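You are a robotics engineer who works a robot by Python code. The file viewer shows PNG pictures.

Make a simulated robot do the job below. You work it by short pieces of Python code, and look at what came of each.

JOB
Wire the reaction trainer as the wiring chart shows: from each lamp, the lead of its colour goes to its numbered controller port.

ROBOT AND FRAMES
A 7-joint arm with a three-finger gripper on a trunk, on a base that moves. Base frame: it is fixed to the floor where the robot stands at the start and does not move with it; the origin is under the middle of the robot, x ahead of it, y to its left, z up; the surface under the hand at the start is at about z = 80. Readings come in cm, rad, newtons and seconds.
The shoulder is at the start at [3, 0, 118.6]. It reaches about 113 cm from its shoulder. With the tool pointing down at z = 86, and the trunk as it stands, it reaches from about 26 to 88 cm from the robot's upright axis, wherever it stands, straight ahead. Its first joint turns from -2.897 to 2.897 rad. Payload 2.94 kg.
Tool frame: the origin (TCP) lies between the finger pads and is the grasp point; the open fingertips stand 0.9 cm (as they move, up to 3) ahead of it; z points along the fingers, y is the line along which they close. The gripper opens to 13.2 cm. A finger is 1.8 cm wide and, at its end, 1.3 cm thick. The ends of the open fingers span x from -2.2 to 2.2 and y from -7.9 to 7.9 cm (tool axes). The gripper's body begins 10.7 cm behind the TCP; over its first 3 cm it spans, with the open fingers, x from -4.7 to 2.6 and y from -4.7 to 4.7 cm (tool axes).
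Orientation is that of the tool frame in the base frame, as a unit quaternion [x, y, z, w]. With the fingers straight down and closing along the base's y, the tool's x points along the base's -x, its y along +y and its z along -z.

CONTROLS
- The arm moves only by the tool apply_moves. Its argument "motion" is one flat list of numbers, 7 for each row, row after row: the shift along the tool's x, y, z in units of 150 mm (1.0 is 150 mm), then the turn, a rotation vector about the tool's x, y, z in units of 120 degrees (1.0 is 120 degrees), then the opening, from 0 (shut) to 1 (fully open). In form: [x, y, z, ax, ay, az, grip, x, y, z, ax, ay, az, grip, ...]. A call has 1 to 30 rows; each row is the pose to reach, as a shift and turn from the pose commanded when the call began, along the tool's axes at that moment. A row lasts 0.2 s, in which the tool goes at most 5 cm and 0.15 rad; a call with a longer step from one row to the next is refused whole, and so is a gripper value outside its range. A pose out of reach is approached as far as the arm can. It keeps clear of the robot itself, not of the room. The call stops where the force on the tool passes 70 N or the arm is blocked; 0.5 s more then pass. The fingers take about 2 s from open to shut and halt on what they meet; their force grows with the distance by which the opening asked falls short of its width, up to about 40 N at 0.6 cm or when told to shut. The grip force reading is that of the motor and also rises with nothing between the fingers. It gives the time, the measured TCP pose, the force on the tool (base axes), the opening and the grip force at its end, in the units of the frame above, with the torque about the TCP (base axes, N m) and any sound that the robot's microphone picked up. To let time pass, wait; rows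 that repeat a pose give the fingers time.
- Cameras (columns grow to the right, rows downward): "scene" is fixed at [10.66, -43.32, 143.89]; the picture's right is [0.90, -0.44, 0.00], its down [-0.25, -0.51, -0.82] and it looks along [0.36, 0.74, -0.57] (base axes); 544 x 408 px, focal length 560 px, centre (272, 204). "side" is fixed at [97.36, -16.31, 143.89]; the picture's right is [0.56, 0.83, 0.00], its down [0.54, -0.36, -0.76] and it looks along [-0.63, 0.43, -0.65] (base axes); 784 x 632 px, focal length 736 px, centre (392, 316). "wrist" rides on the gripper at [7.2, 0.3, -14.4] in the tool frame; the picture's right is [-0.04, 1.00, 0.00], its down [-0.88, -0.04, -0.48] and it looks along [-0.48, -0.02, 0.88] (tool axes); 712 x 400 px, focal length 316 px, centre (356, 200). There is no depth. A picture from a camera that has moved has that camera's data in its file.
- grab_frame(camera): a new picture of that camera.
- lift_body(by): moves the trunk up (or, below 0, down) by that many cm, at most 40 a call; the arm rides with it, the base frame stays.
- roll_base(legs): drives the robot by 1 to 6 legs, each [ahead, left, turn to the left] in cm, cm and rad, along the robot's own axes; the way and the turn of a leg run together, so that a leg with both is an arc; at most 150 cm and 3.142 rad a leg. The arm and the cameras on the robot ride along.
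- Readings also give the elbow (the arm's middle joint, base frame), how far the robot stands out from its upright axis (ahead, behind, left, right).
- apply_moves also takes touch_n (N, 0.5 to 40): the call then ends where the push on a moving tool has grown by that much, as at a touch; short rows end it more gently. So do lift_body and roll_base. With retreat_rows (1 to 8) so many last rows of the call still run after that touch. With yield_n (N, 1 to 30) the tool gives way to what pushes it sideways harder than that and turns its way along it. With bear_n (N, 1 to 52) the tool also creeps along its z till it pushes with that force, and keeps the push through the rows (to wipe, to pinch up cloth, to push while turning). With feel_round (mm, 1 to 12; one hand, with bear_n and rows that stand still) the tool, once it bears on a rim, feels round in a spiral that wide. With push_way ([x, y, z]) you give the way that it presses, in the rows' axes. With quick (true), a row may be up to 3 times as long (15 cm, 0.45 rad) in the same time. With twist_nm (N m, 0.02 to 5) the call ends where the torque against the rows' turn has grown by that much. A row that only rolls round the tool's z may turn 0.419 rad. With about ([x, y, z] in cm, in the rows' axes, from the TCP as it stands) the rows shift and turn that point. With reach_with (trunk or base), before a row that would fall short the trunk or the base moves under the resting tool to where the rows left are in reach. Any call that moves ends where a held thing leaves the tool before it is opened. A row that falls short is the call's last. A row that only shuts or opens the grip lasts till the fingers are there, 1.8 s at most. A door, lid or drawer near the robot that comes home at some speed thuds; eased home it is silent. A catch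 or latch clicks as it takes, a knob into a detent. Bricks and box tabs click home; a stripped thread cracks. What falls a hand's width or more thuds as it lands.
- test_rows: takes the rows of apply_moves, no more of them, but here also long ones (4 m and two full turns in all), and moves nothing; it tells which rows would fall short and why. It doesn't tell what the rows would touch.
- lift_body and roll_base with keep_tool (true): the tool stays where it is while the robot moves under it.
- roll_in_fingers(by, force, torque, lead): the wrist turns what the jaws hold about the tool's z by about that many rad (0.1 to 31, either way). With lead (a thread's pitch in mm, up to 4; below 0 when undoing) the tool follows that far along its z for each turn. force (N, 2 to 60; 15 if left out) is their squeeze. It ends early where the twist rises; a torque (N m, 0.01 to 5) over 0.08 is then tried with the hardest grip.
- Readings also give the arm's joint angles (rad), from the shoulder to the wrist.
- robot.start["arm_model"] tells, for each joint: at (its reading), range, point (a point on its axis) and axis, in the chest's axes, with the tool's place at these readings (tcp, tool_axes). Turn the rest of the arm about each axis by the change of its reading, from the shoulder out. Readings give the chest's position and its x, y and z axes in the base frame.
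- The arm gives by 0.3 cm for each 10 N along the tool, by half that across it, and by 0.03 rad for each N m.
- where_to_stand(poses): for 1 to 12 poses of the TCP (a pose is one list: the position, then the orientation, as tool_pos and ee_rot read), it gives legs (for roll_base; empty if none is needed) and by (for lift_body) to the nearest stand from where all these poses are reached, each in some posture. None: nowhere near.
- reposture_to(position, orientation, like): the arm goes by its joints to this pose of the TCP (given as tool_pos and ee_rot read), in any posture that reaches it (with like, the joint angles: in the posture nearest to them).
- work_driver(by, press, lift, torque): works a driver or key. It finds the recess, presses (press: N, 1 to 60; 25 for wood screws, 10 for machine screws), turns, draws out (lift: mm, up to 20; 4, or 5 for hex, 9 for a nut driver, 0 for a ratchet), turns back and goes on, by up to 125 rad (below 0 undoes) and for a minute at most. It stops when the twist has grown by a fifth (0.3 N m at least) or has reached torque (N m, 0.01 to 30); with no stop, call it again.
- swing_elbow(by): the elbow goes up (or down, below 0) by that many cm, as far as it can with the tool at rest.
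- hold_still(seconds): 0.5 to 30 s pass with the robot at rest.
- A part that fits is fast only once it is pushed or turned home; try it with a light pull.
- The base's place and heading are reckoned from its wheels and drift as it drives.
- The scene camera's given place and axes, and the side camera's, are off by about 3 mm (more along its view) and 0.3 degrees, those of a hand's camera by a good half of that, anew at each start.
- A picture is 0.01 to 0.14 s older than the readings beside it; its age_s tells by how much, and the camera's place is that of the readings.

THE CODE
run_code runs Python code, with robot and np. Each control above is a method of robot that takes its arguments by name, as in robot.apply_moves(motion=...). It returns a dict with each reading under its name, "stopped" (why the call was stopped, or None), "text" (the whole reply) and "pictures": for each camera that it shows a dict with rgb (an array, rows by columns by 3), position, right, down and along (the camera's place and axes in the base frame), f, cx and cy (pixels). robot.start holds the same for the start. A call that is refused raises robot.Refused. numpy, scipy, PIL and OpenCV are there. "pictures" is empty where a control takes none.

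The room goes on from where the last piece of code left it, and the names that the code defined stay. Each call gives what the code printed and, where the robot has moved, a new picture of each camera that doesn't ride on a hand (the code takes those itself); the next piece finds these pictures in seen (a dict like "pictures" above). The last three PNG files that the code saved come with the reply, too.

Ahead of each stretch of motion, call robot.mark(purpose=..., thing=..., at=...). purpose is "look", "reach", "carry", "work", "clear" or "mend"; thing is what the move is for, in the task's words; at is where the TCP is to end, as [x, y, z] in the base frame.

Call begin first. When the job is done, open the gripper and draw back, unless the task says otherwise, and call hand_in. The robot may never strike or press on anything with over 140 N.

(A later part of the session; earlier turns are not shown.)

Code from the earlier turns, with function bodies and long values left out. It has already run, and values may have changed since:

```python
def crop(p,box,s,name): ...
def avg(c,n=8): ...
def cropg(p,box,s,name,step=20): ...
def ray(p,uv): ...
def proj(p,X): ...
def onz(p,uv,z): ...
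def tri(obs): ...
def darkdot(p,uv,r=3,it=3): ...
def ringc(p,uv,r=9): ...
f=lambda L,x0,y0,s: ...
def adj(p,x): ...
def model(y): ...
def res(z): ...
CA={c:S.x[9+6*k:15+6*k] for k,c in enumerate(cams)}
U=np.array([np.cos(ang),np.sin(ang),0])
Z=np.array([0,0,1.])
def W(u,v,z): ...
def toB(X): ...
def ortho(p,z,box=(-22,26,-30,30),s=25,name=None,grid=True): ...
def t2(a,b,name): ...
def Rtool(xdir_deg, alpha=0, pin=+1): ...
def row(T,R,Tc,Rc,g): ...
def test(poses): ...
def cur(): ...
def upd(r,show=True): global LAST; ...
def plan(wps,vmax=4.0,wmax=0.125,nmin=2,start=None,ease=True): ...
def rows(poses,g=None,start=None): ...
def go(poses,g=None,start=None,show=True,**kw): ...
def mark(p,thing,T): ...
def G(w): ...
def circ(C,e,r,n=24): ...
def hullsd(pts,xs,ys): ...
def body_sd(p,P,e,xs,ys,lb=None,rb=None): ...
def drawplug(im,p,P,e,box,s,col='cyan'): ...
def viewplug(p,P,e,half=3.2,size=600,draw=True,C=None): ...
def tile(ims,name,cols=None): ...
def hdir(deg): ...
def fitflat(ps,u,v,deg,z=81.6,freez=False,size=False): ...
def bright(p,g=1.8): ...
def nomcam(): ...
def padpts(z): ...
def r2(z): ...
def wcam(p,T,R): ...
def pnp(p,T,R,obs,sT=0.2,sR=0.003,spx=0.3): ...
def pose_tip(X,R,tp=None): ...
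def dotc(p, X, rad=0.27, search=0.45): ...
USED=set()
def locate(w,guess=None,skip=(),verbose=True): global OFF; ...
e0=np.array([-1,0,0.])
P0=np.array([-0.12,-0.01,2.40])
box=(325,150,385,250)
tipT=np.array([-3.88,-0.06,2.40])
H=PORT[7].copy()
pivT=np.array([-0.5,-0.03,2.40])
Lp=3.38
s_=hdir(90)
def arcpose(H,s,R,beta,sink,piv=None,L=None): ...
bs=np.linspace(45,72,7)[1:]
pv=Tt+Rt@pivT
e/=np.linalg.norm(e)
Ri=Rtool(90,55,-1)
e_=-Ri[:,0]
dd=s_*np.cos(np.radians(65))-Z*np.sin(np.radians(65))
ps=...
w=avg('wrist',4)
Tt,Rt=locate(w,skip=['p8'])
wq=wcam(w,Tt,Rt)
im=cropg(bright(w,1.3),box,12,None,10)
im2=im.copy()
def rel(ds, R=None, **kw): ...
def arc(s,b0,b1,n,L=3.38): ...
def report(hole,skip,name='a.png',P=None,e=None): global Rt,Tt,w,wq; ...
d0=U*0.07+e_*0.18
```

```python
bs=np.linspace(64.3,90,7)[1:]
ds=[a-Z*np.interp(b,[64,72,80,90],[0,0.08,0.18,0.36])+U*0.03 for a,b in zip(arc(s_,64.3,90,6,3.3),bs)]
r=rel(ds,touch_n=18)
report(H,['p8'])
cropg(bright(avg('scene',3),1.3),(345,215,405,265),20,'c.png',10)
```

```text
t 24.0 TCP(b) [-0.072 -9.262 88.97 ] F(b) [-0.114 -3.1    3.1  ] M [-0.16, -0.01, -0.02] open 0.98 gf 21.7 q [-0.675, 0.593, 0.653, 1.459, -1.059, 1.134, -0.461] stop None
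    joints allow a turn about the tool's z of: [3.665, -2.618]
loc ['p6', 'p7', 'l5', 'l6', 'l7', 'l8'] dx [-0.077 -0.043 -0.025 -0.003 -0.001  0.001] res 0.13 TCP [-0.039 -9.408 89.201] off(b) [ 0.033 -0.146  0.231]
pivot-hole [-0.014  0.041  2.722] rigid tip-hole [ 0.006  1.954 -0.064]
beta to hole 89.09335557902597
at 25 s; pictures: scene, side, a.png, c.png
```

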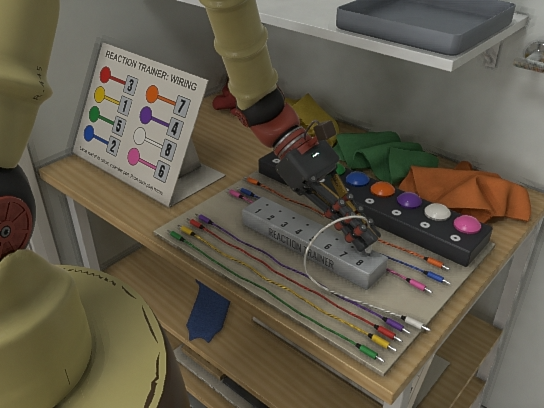

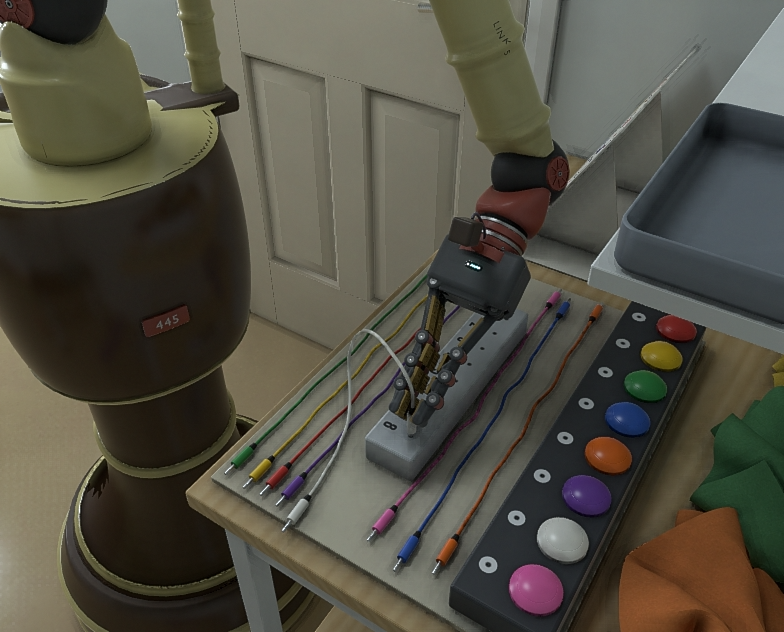

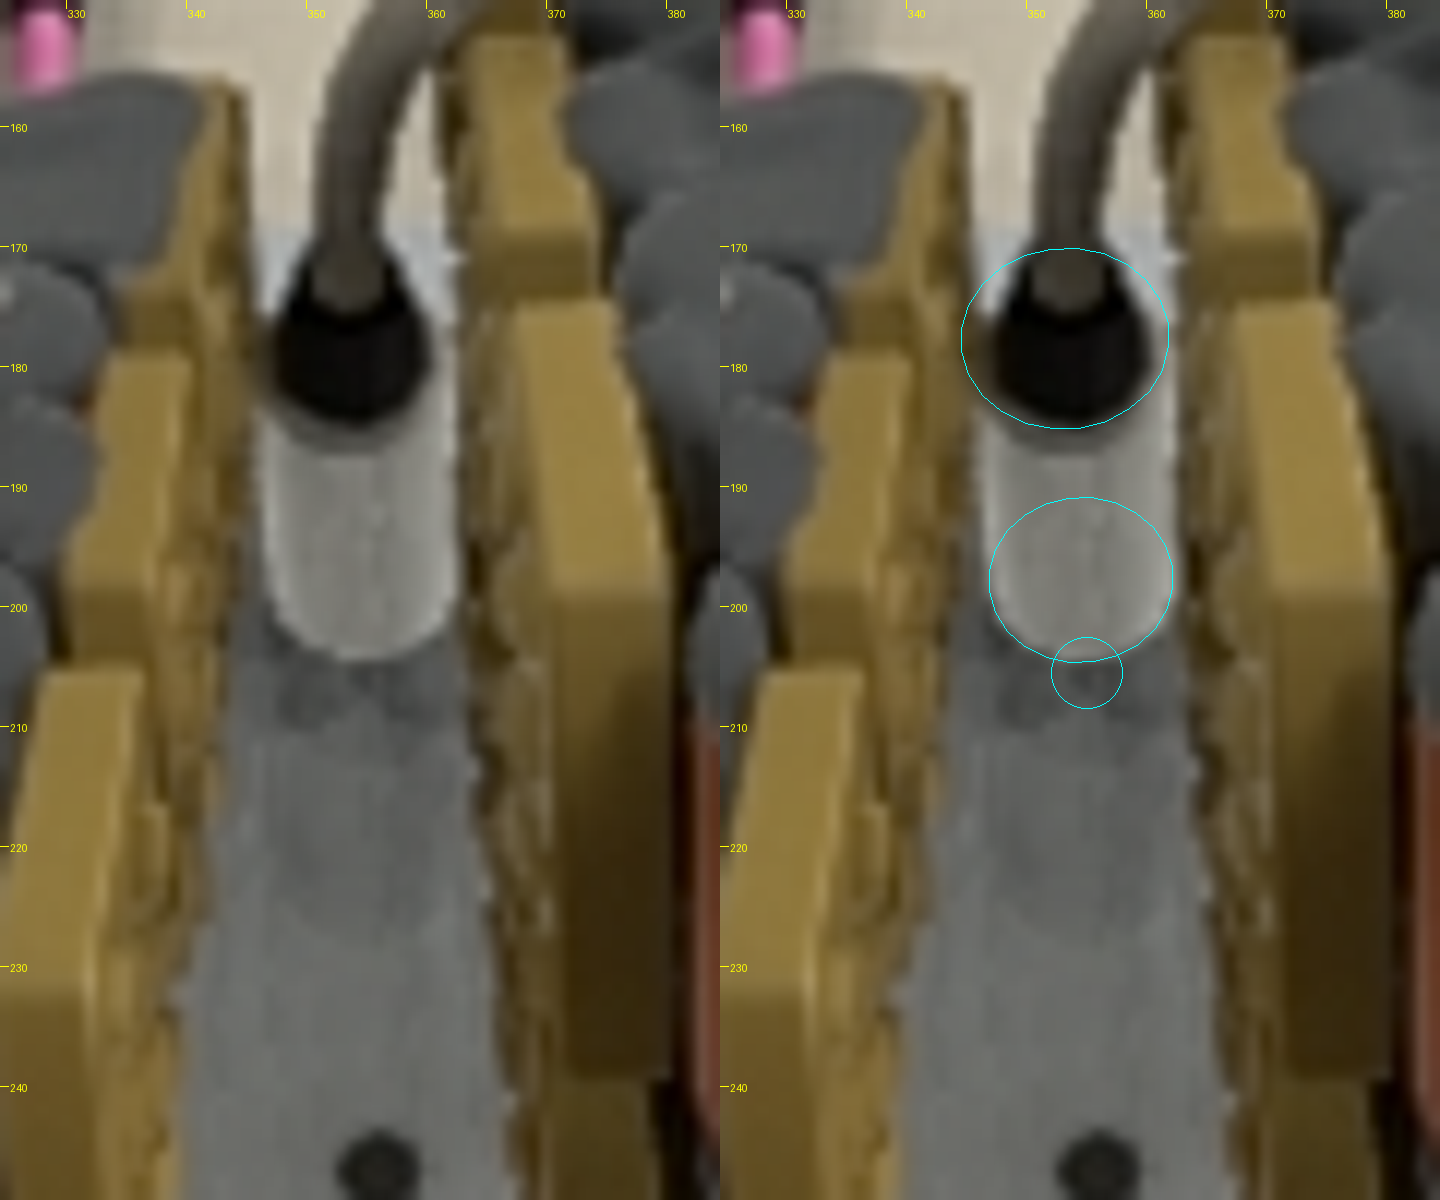

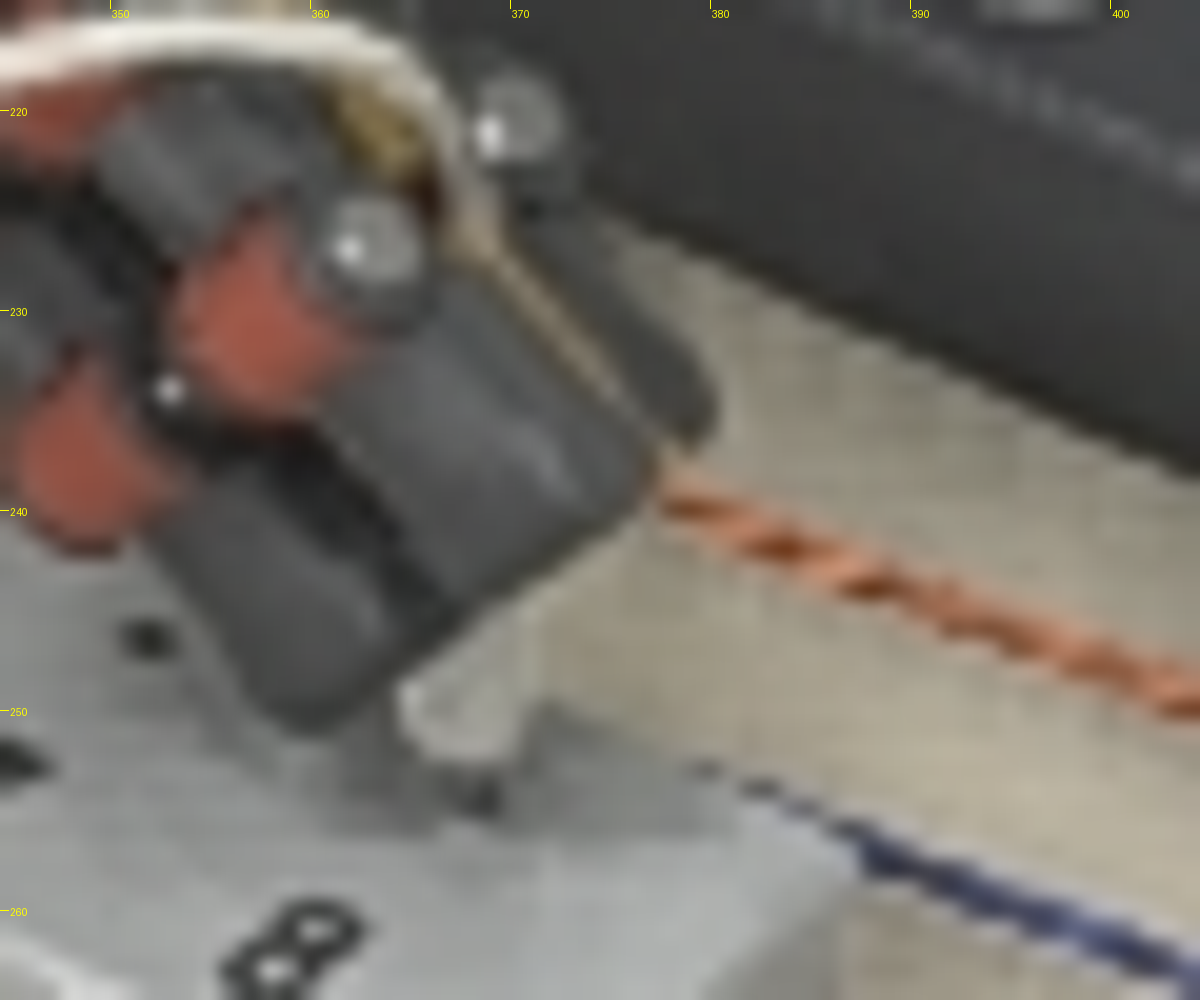

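```python
ds=[-s_*0.08-Z*a for a in [0.1,0.22,0.34,0.44,0.52,0.6,0.67,0.74]]
r=rel(ds+[ds[-1]]*2,touch_n=18)
report(H,['p8'])
tile([cropg(bright(avg('scene',3),1.3),(345,215,405,265),14,None,10),cropg(bright(avg('side',3),1.3),(385,400,445,450),14,None,10)],'c.png')
```

```text
t 26.7 TCP(b) [-0.108 -9.193 88.85 ] F(b) [-3.081 -0.871 15.5  ] M [-0.3, 0.05, -0.03] open 0.98 gf 22.0 q [-0.675, 0.606, 0.651, 1.449, -1.059, 1.138, -0.461] stop None
    mean force: [-2.34, -2.56, 15.08]
    joints allow a turn about the tool's z of: [3.665, -2.618]
loc ['p6', 'p7', 'l5', 'l6', 'l7', 'l8'] dx [ 0.073  0.027 -0.158 -0.005 -0.002 -0.001] res 0.24 TCP [ 0.003 -9.342 88.923] off(b) [ 0.11  -0.149  0.073]
pivot-hole [0.028 0.1   2.451] rigid tip-hole [ 0.053  2.003 -0.343]
beta to hole 87.57384290666323
at 27 s; pictures: scene, side, a.png, c.png
```

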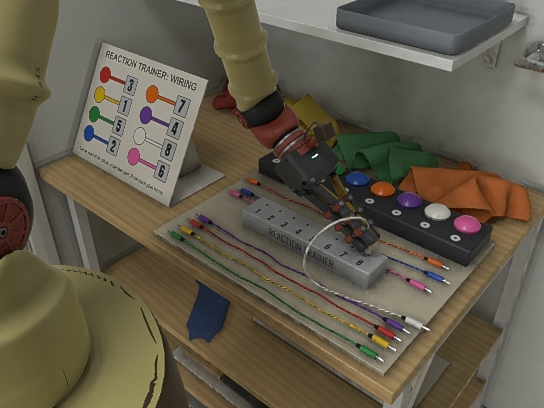

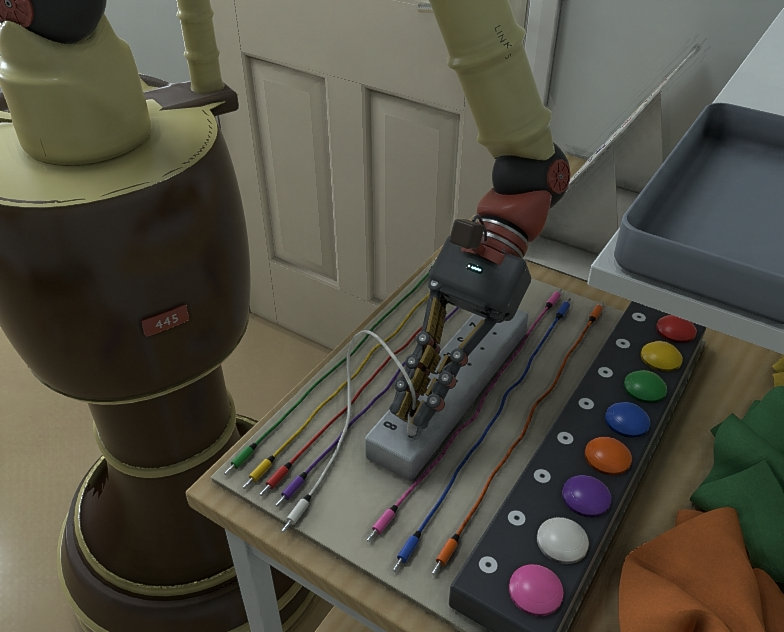

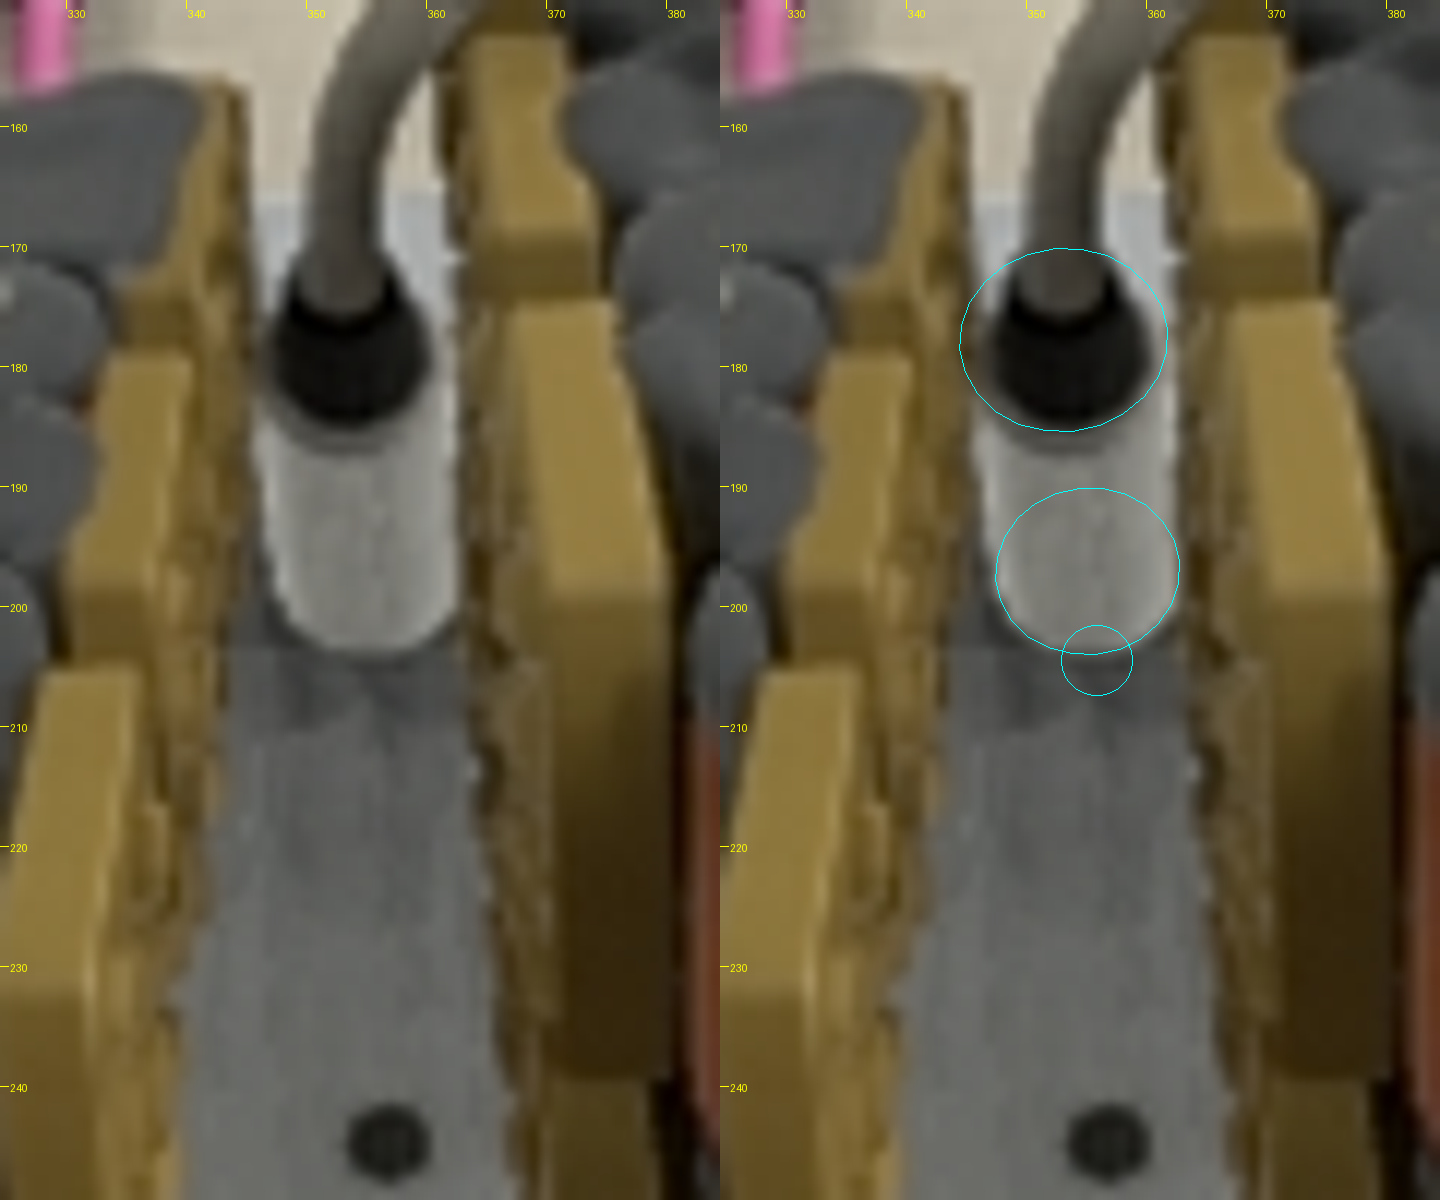

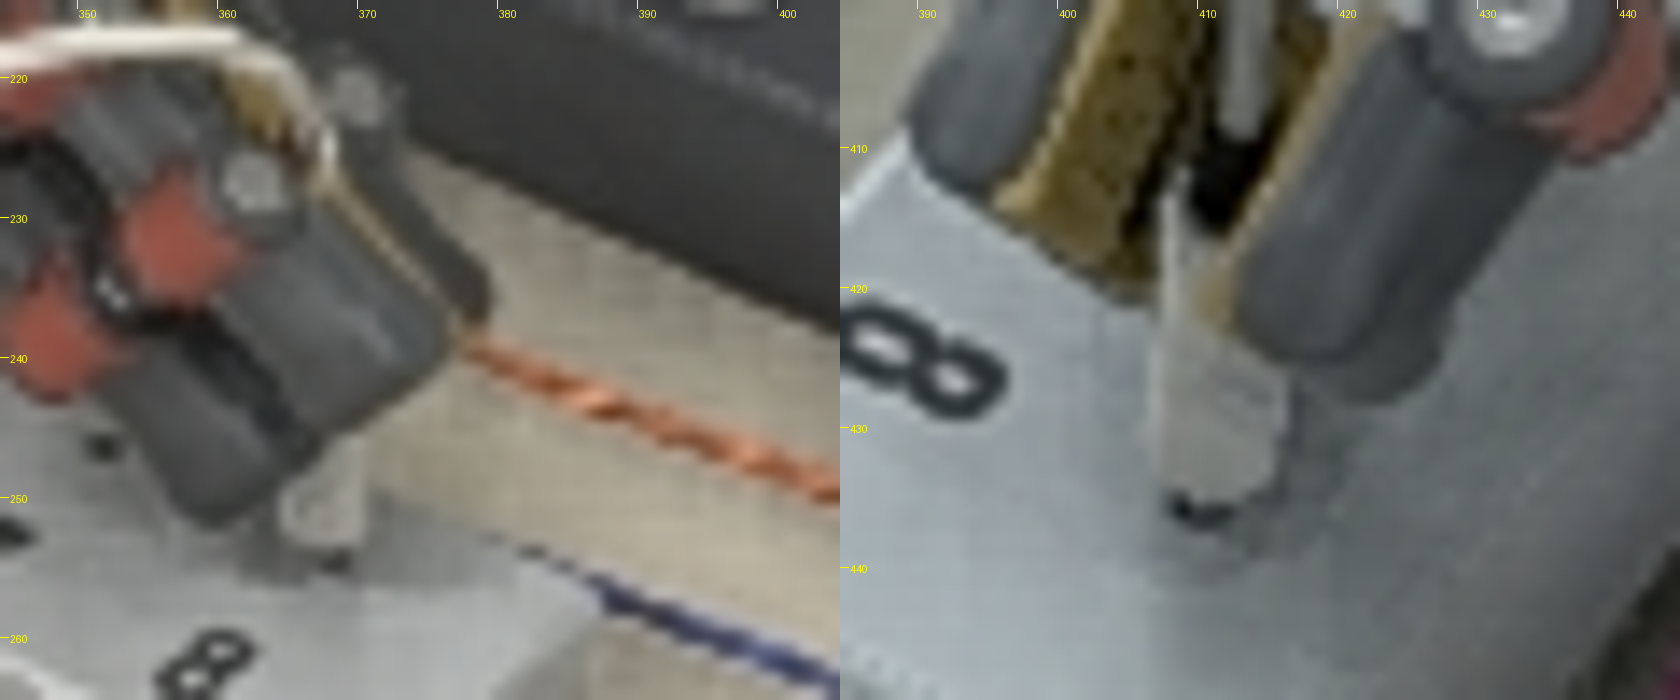

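```python
ds=[-s_*0.1-U*0.04,-s_*0.2-U*0.08,-s_*0.22-U*0.09-Z*0.05,-s_*0.22-U*0.09-Z*0.12]
r=rel(ds+[ds[-1]]*2)
report(H,['p8'])
tile([cropg(bright(avg('scene',3),1.3),(345,215,405,265),14,None,10),cropg(bright(avg('side',3),1.3),(385,400,445,450),14,None,10)],'c.png')
```

```text
t 28.0 TCP(b) [-0.093 -9.492 88.36 ] F(b) [-2.129  0.356  8.7  ] M [-0.11, 0.05, -0.04] open 0.98 gf 21.6 q [-0.672, 0.606, 0.656, 1.45, -1.066, 1.127, -0.456] stop None
    mean force: [-1.12, -1.2, 10.54]
    joints allow a turn about the tool's z of: [3.665, -2.618]
    heard: snap
loc ['p6', 'l5', 'l6', 'l7', 'l8'] dx [-0.085  0.111  0.092 -0.003 -0.002  0.003] res 0.17 TCP [-0.017 -9.506 88.525] off(b) [ 0.075 -0.014  0.165]
pivot-hole [ 0.014 -0.055  2.044] rigid tip-hole [ 0.039  1.861 -0.74 ]
beta to hole 88.39789169119975
at 28 s; pictures: scene, side, a.png, c.png
```

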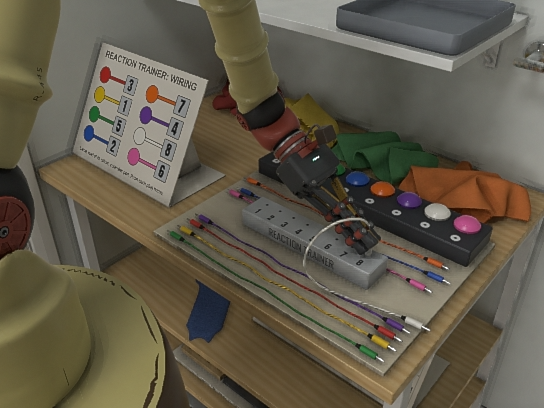

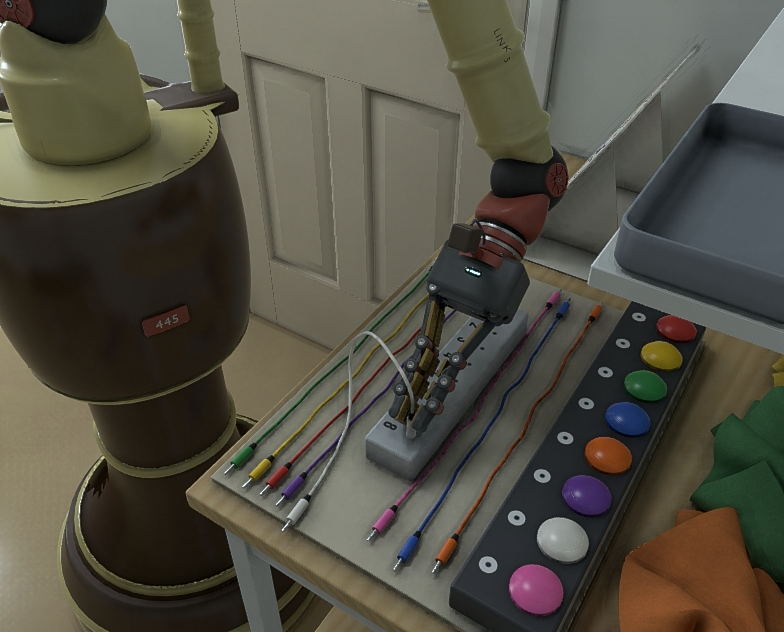

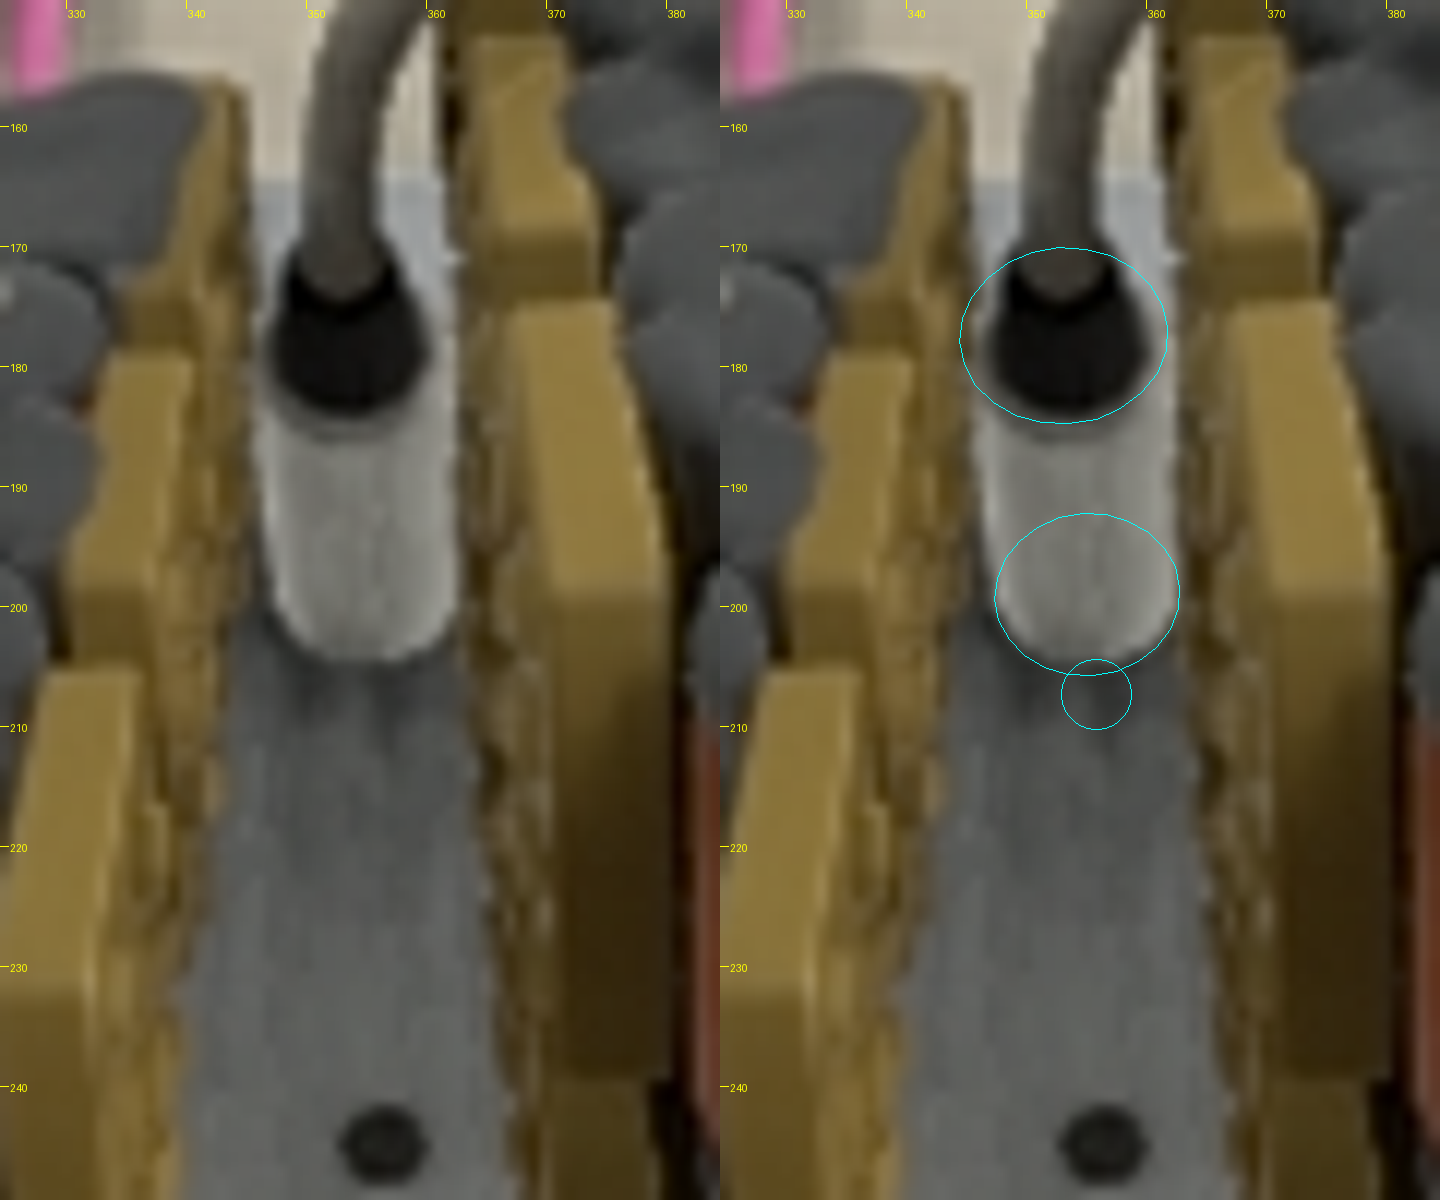

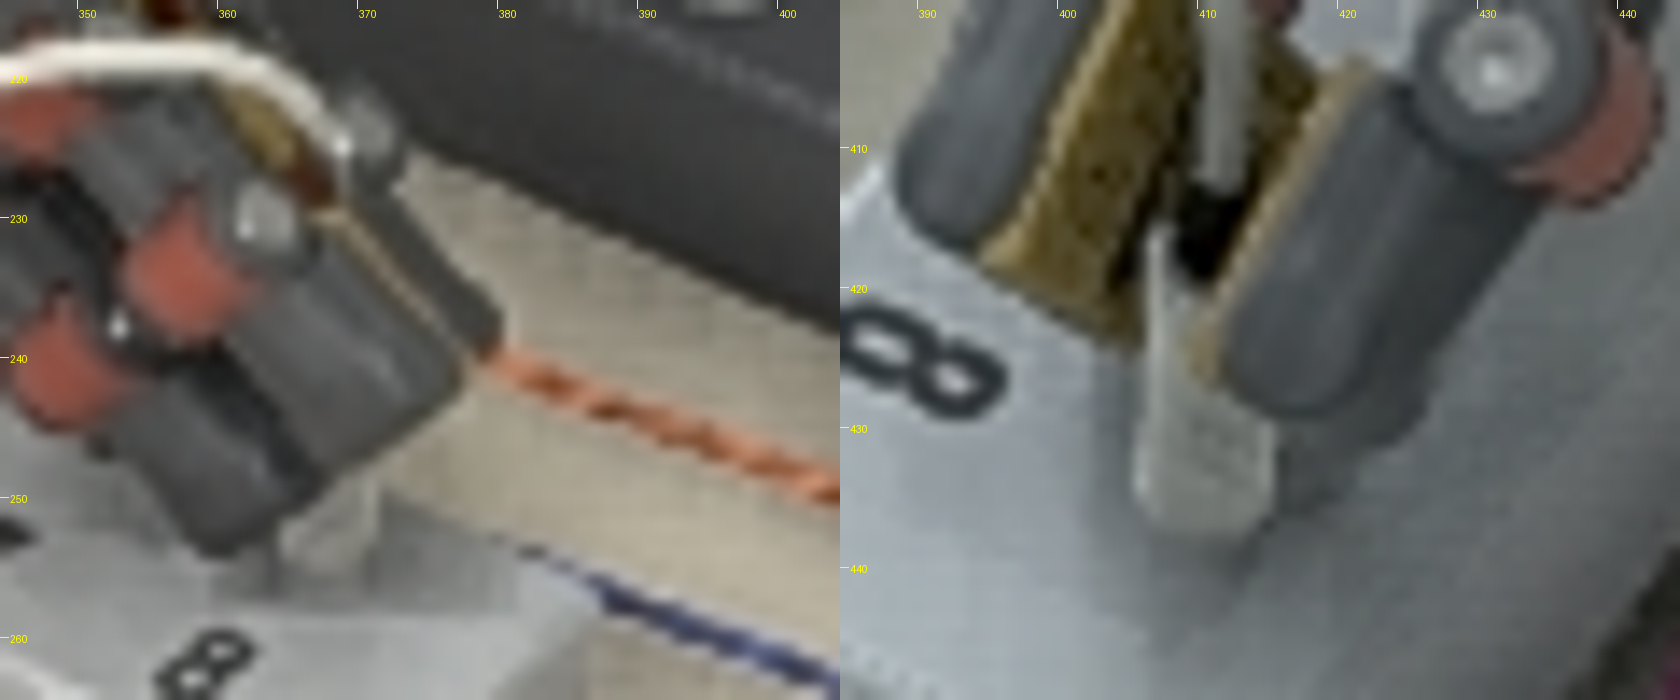

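```python
ds=[Z*a+s_*0.05*a/0.5 for a in [0.2,0.35,0.44,0.5,0.5,0.5]]
r=rel(ds)
report(H,['p8'])
```

```text
t 29.4 TCP(b) [-0.159 -9.573 88.51 ] F(b) [-0.043  0.669 -7.3  ] M [0.15, 0.1, -0.01] open 0.98 gf 22.5 q [-0.668, 0.59, 0.66, 1.464, -1.065, 1.115, -0.454] stop None
    mean force: [-0.48, 0.85, -7.6]
    joints allow a turn about the tool's z of: [3.665, -2.618]
loc ['p6', 'p7', 'l5', 'l6', 'l7', 'l8'] dx [ 0.009  0.014 -0.08  -0.006 -0.002  0.002] res 0.44 TCP [-0.07  -9.577 88.595] off(b) [ 0.089 -0.005  0.085]
pivot-hole [-0.04  -0.111  2.1  ] rigid tip-hole [-0.012  1.828 -0.668]
beta to hole 86.77193241758106
at 29 s; pictures: scene, side, a.png
```

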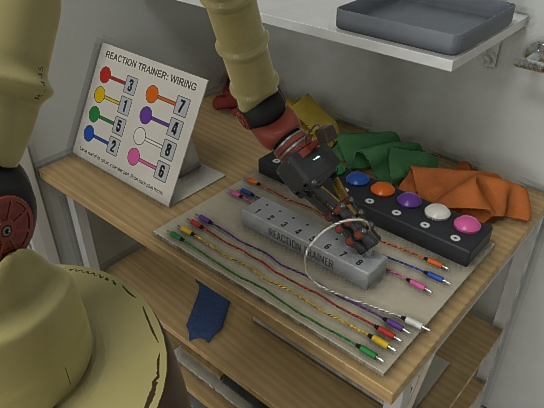

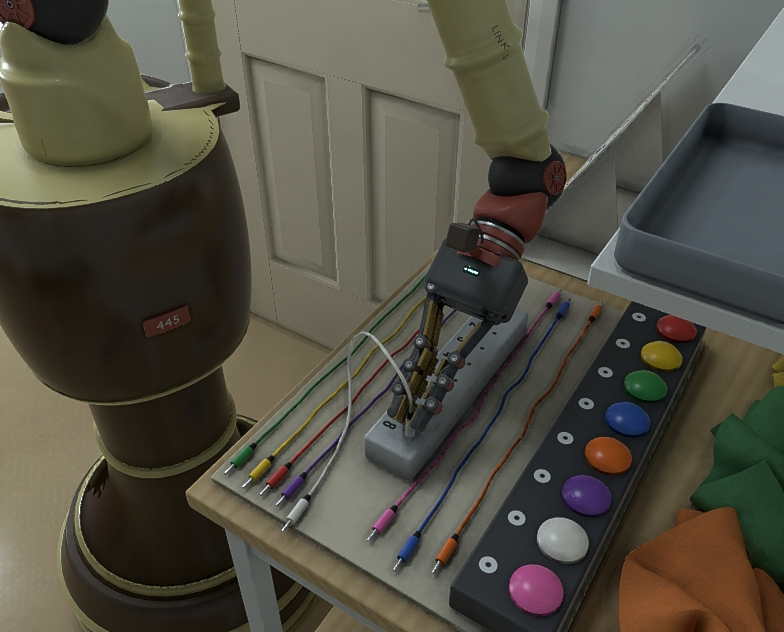

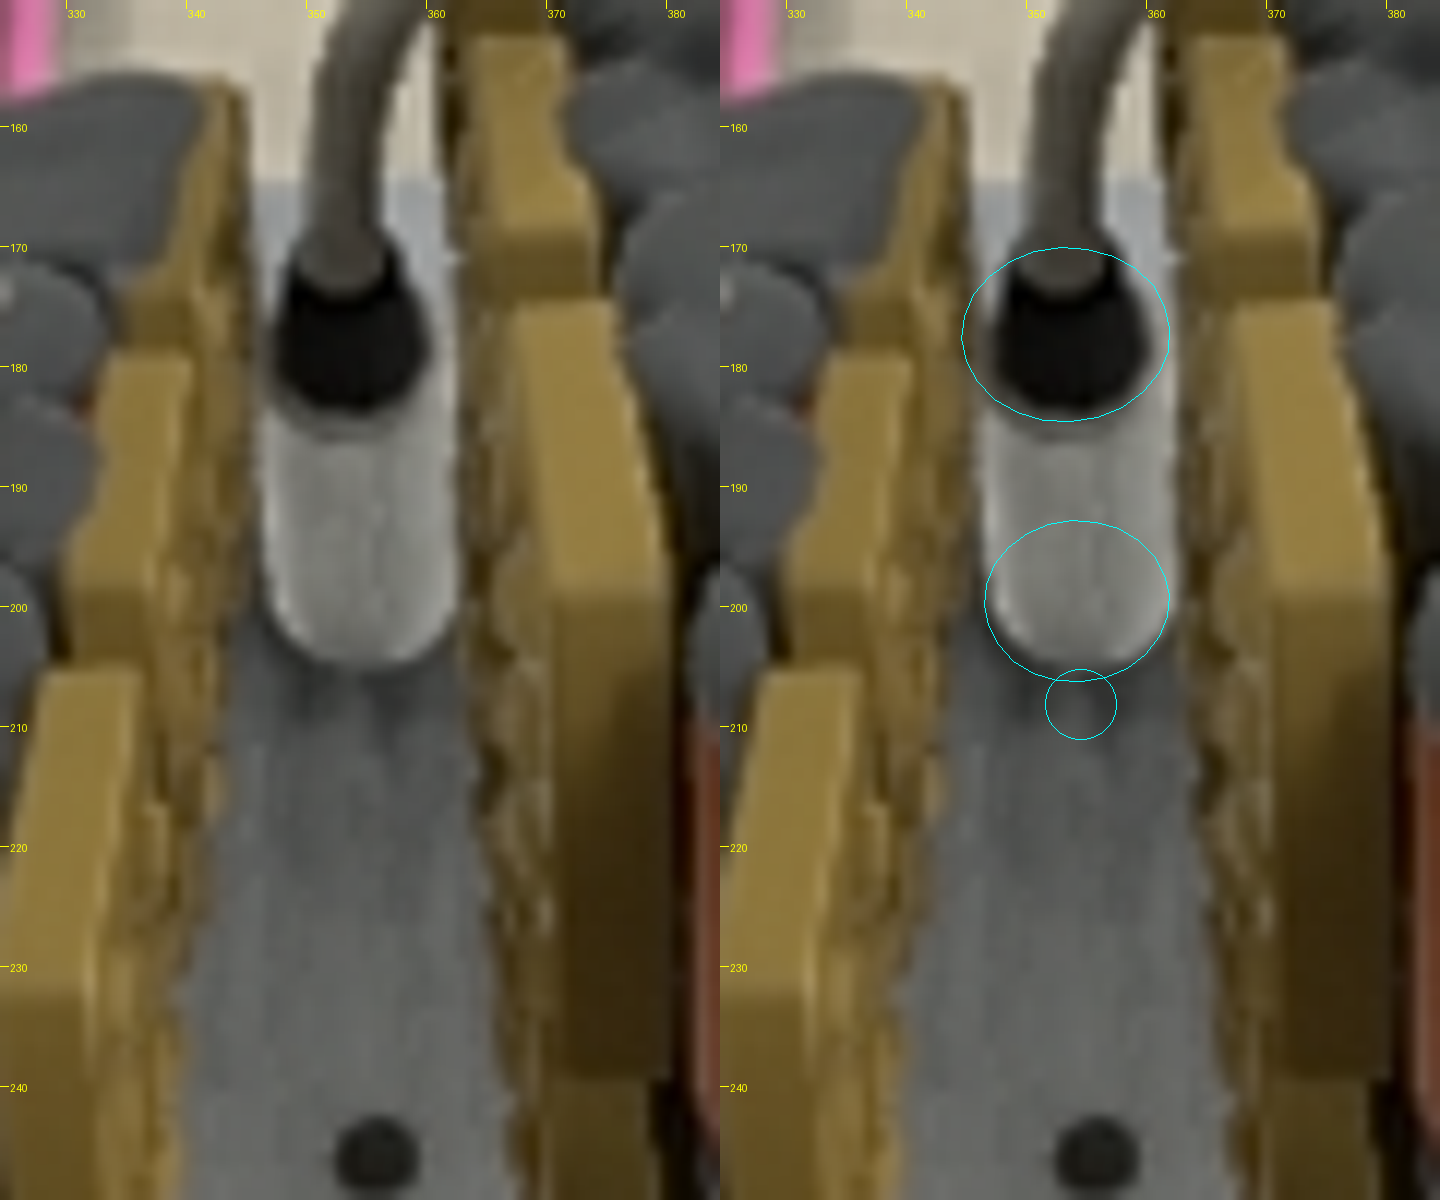

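```python
USED.add('p8')
def ftop():
    global SN
    SN={c:adj(avg(c,3),CA[c]) for c in('scene','side')}
Tt,Rt=Tt+Z*0.2,Rt
back=-Rt[:,2]
ps=[(Tt-Z*0.2,Rt)]*3+plan([(Tt+back*5,Rt),(Tt+back*10+Z*1.5,Rtool(90,42,-1))],start=(Tt-Z*0.2,Rt),vmax=3)
mark('clear','white plug in port 8',ps[-1][0])
r=go(ps,G(1.8),start=(Tt,Rt))
ftop();w=avg('wrist',3)
cropg(bright(SN['side'],1.3),(200,280,520,600),4,'b.png',20)
cropg(bright(SN['scene'],1.3),(270,170,460,370),6,'c.png',10)
cropg(bright(w,1.3),(0,0,712,400),2,'a.png',20)
```

```text
t 31.7 TCP(b) [-0.201 -1.285 95.94 ] F(b) [-0.403 -0.698  1.   ] M [0.01, 0.01, 0.0] open 1.78 gf 0.1 q [-0.74, 0.417, 0.574, 1.541, -0.808, 1.058, -0.66] stop None
    joints allow a turn about the tool's z of: [3.84, -2.269]
at 32 s; pictures: scene, side, b.png, c.png, a.png
```

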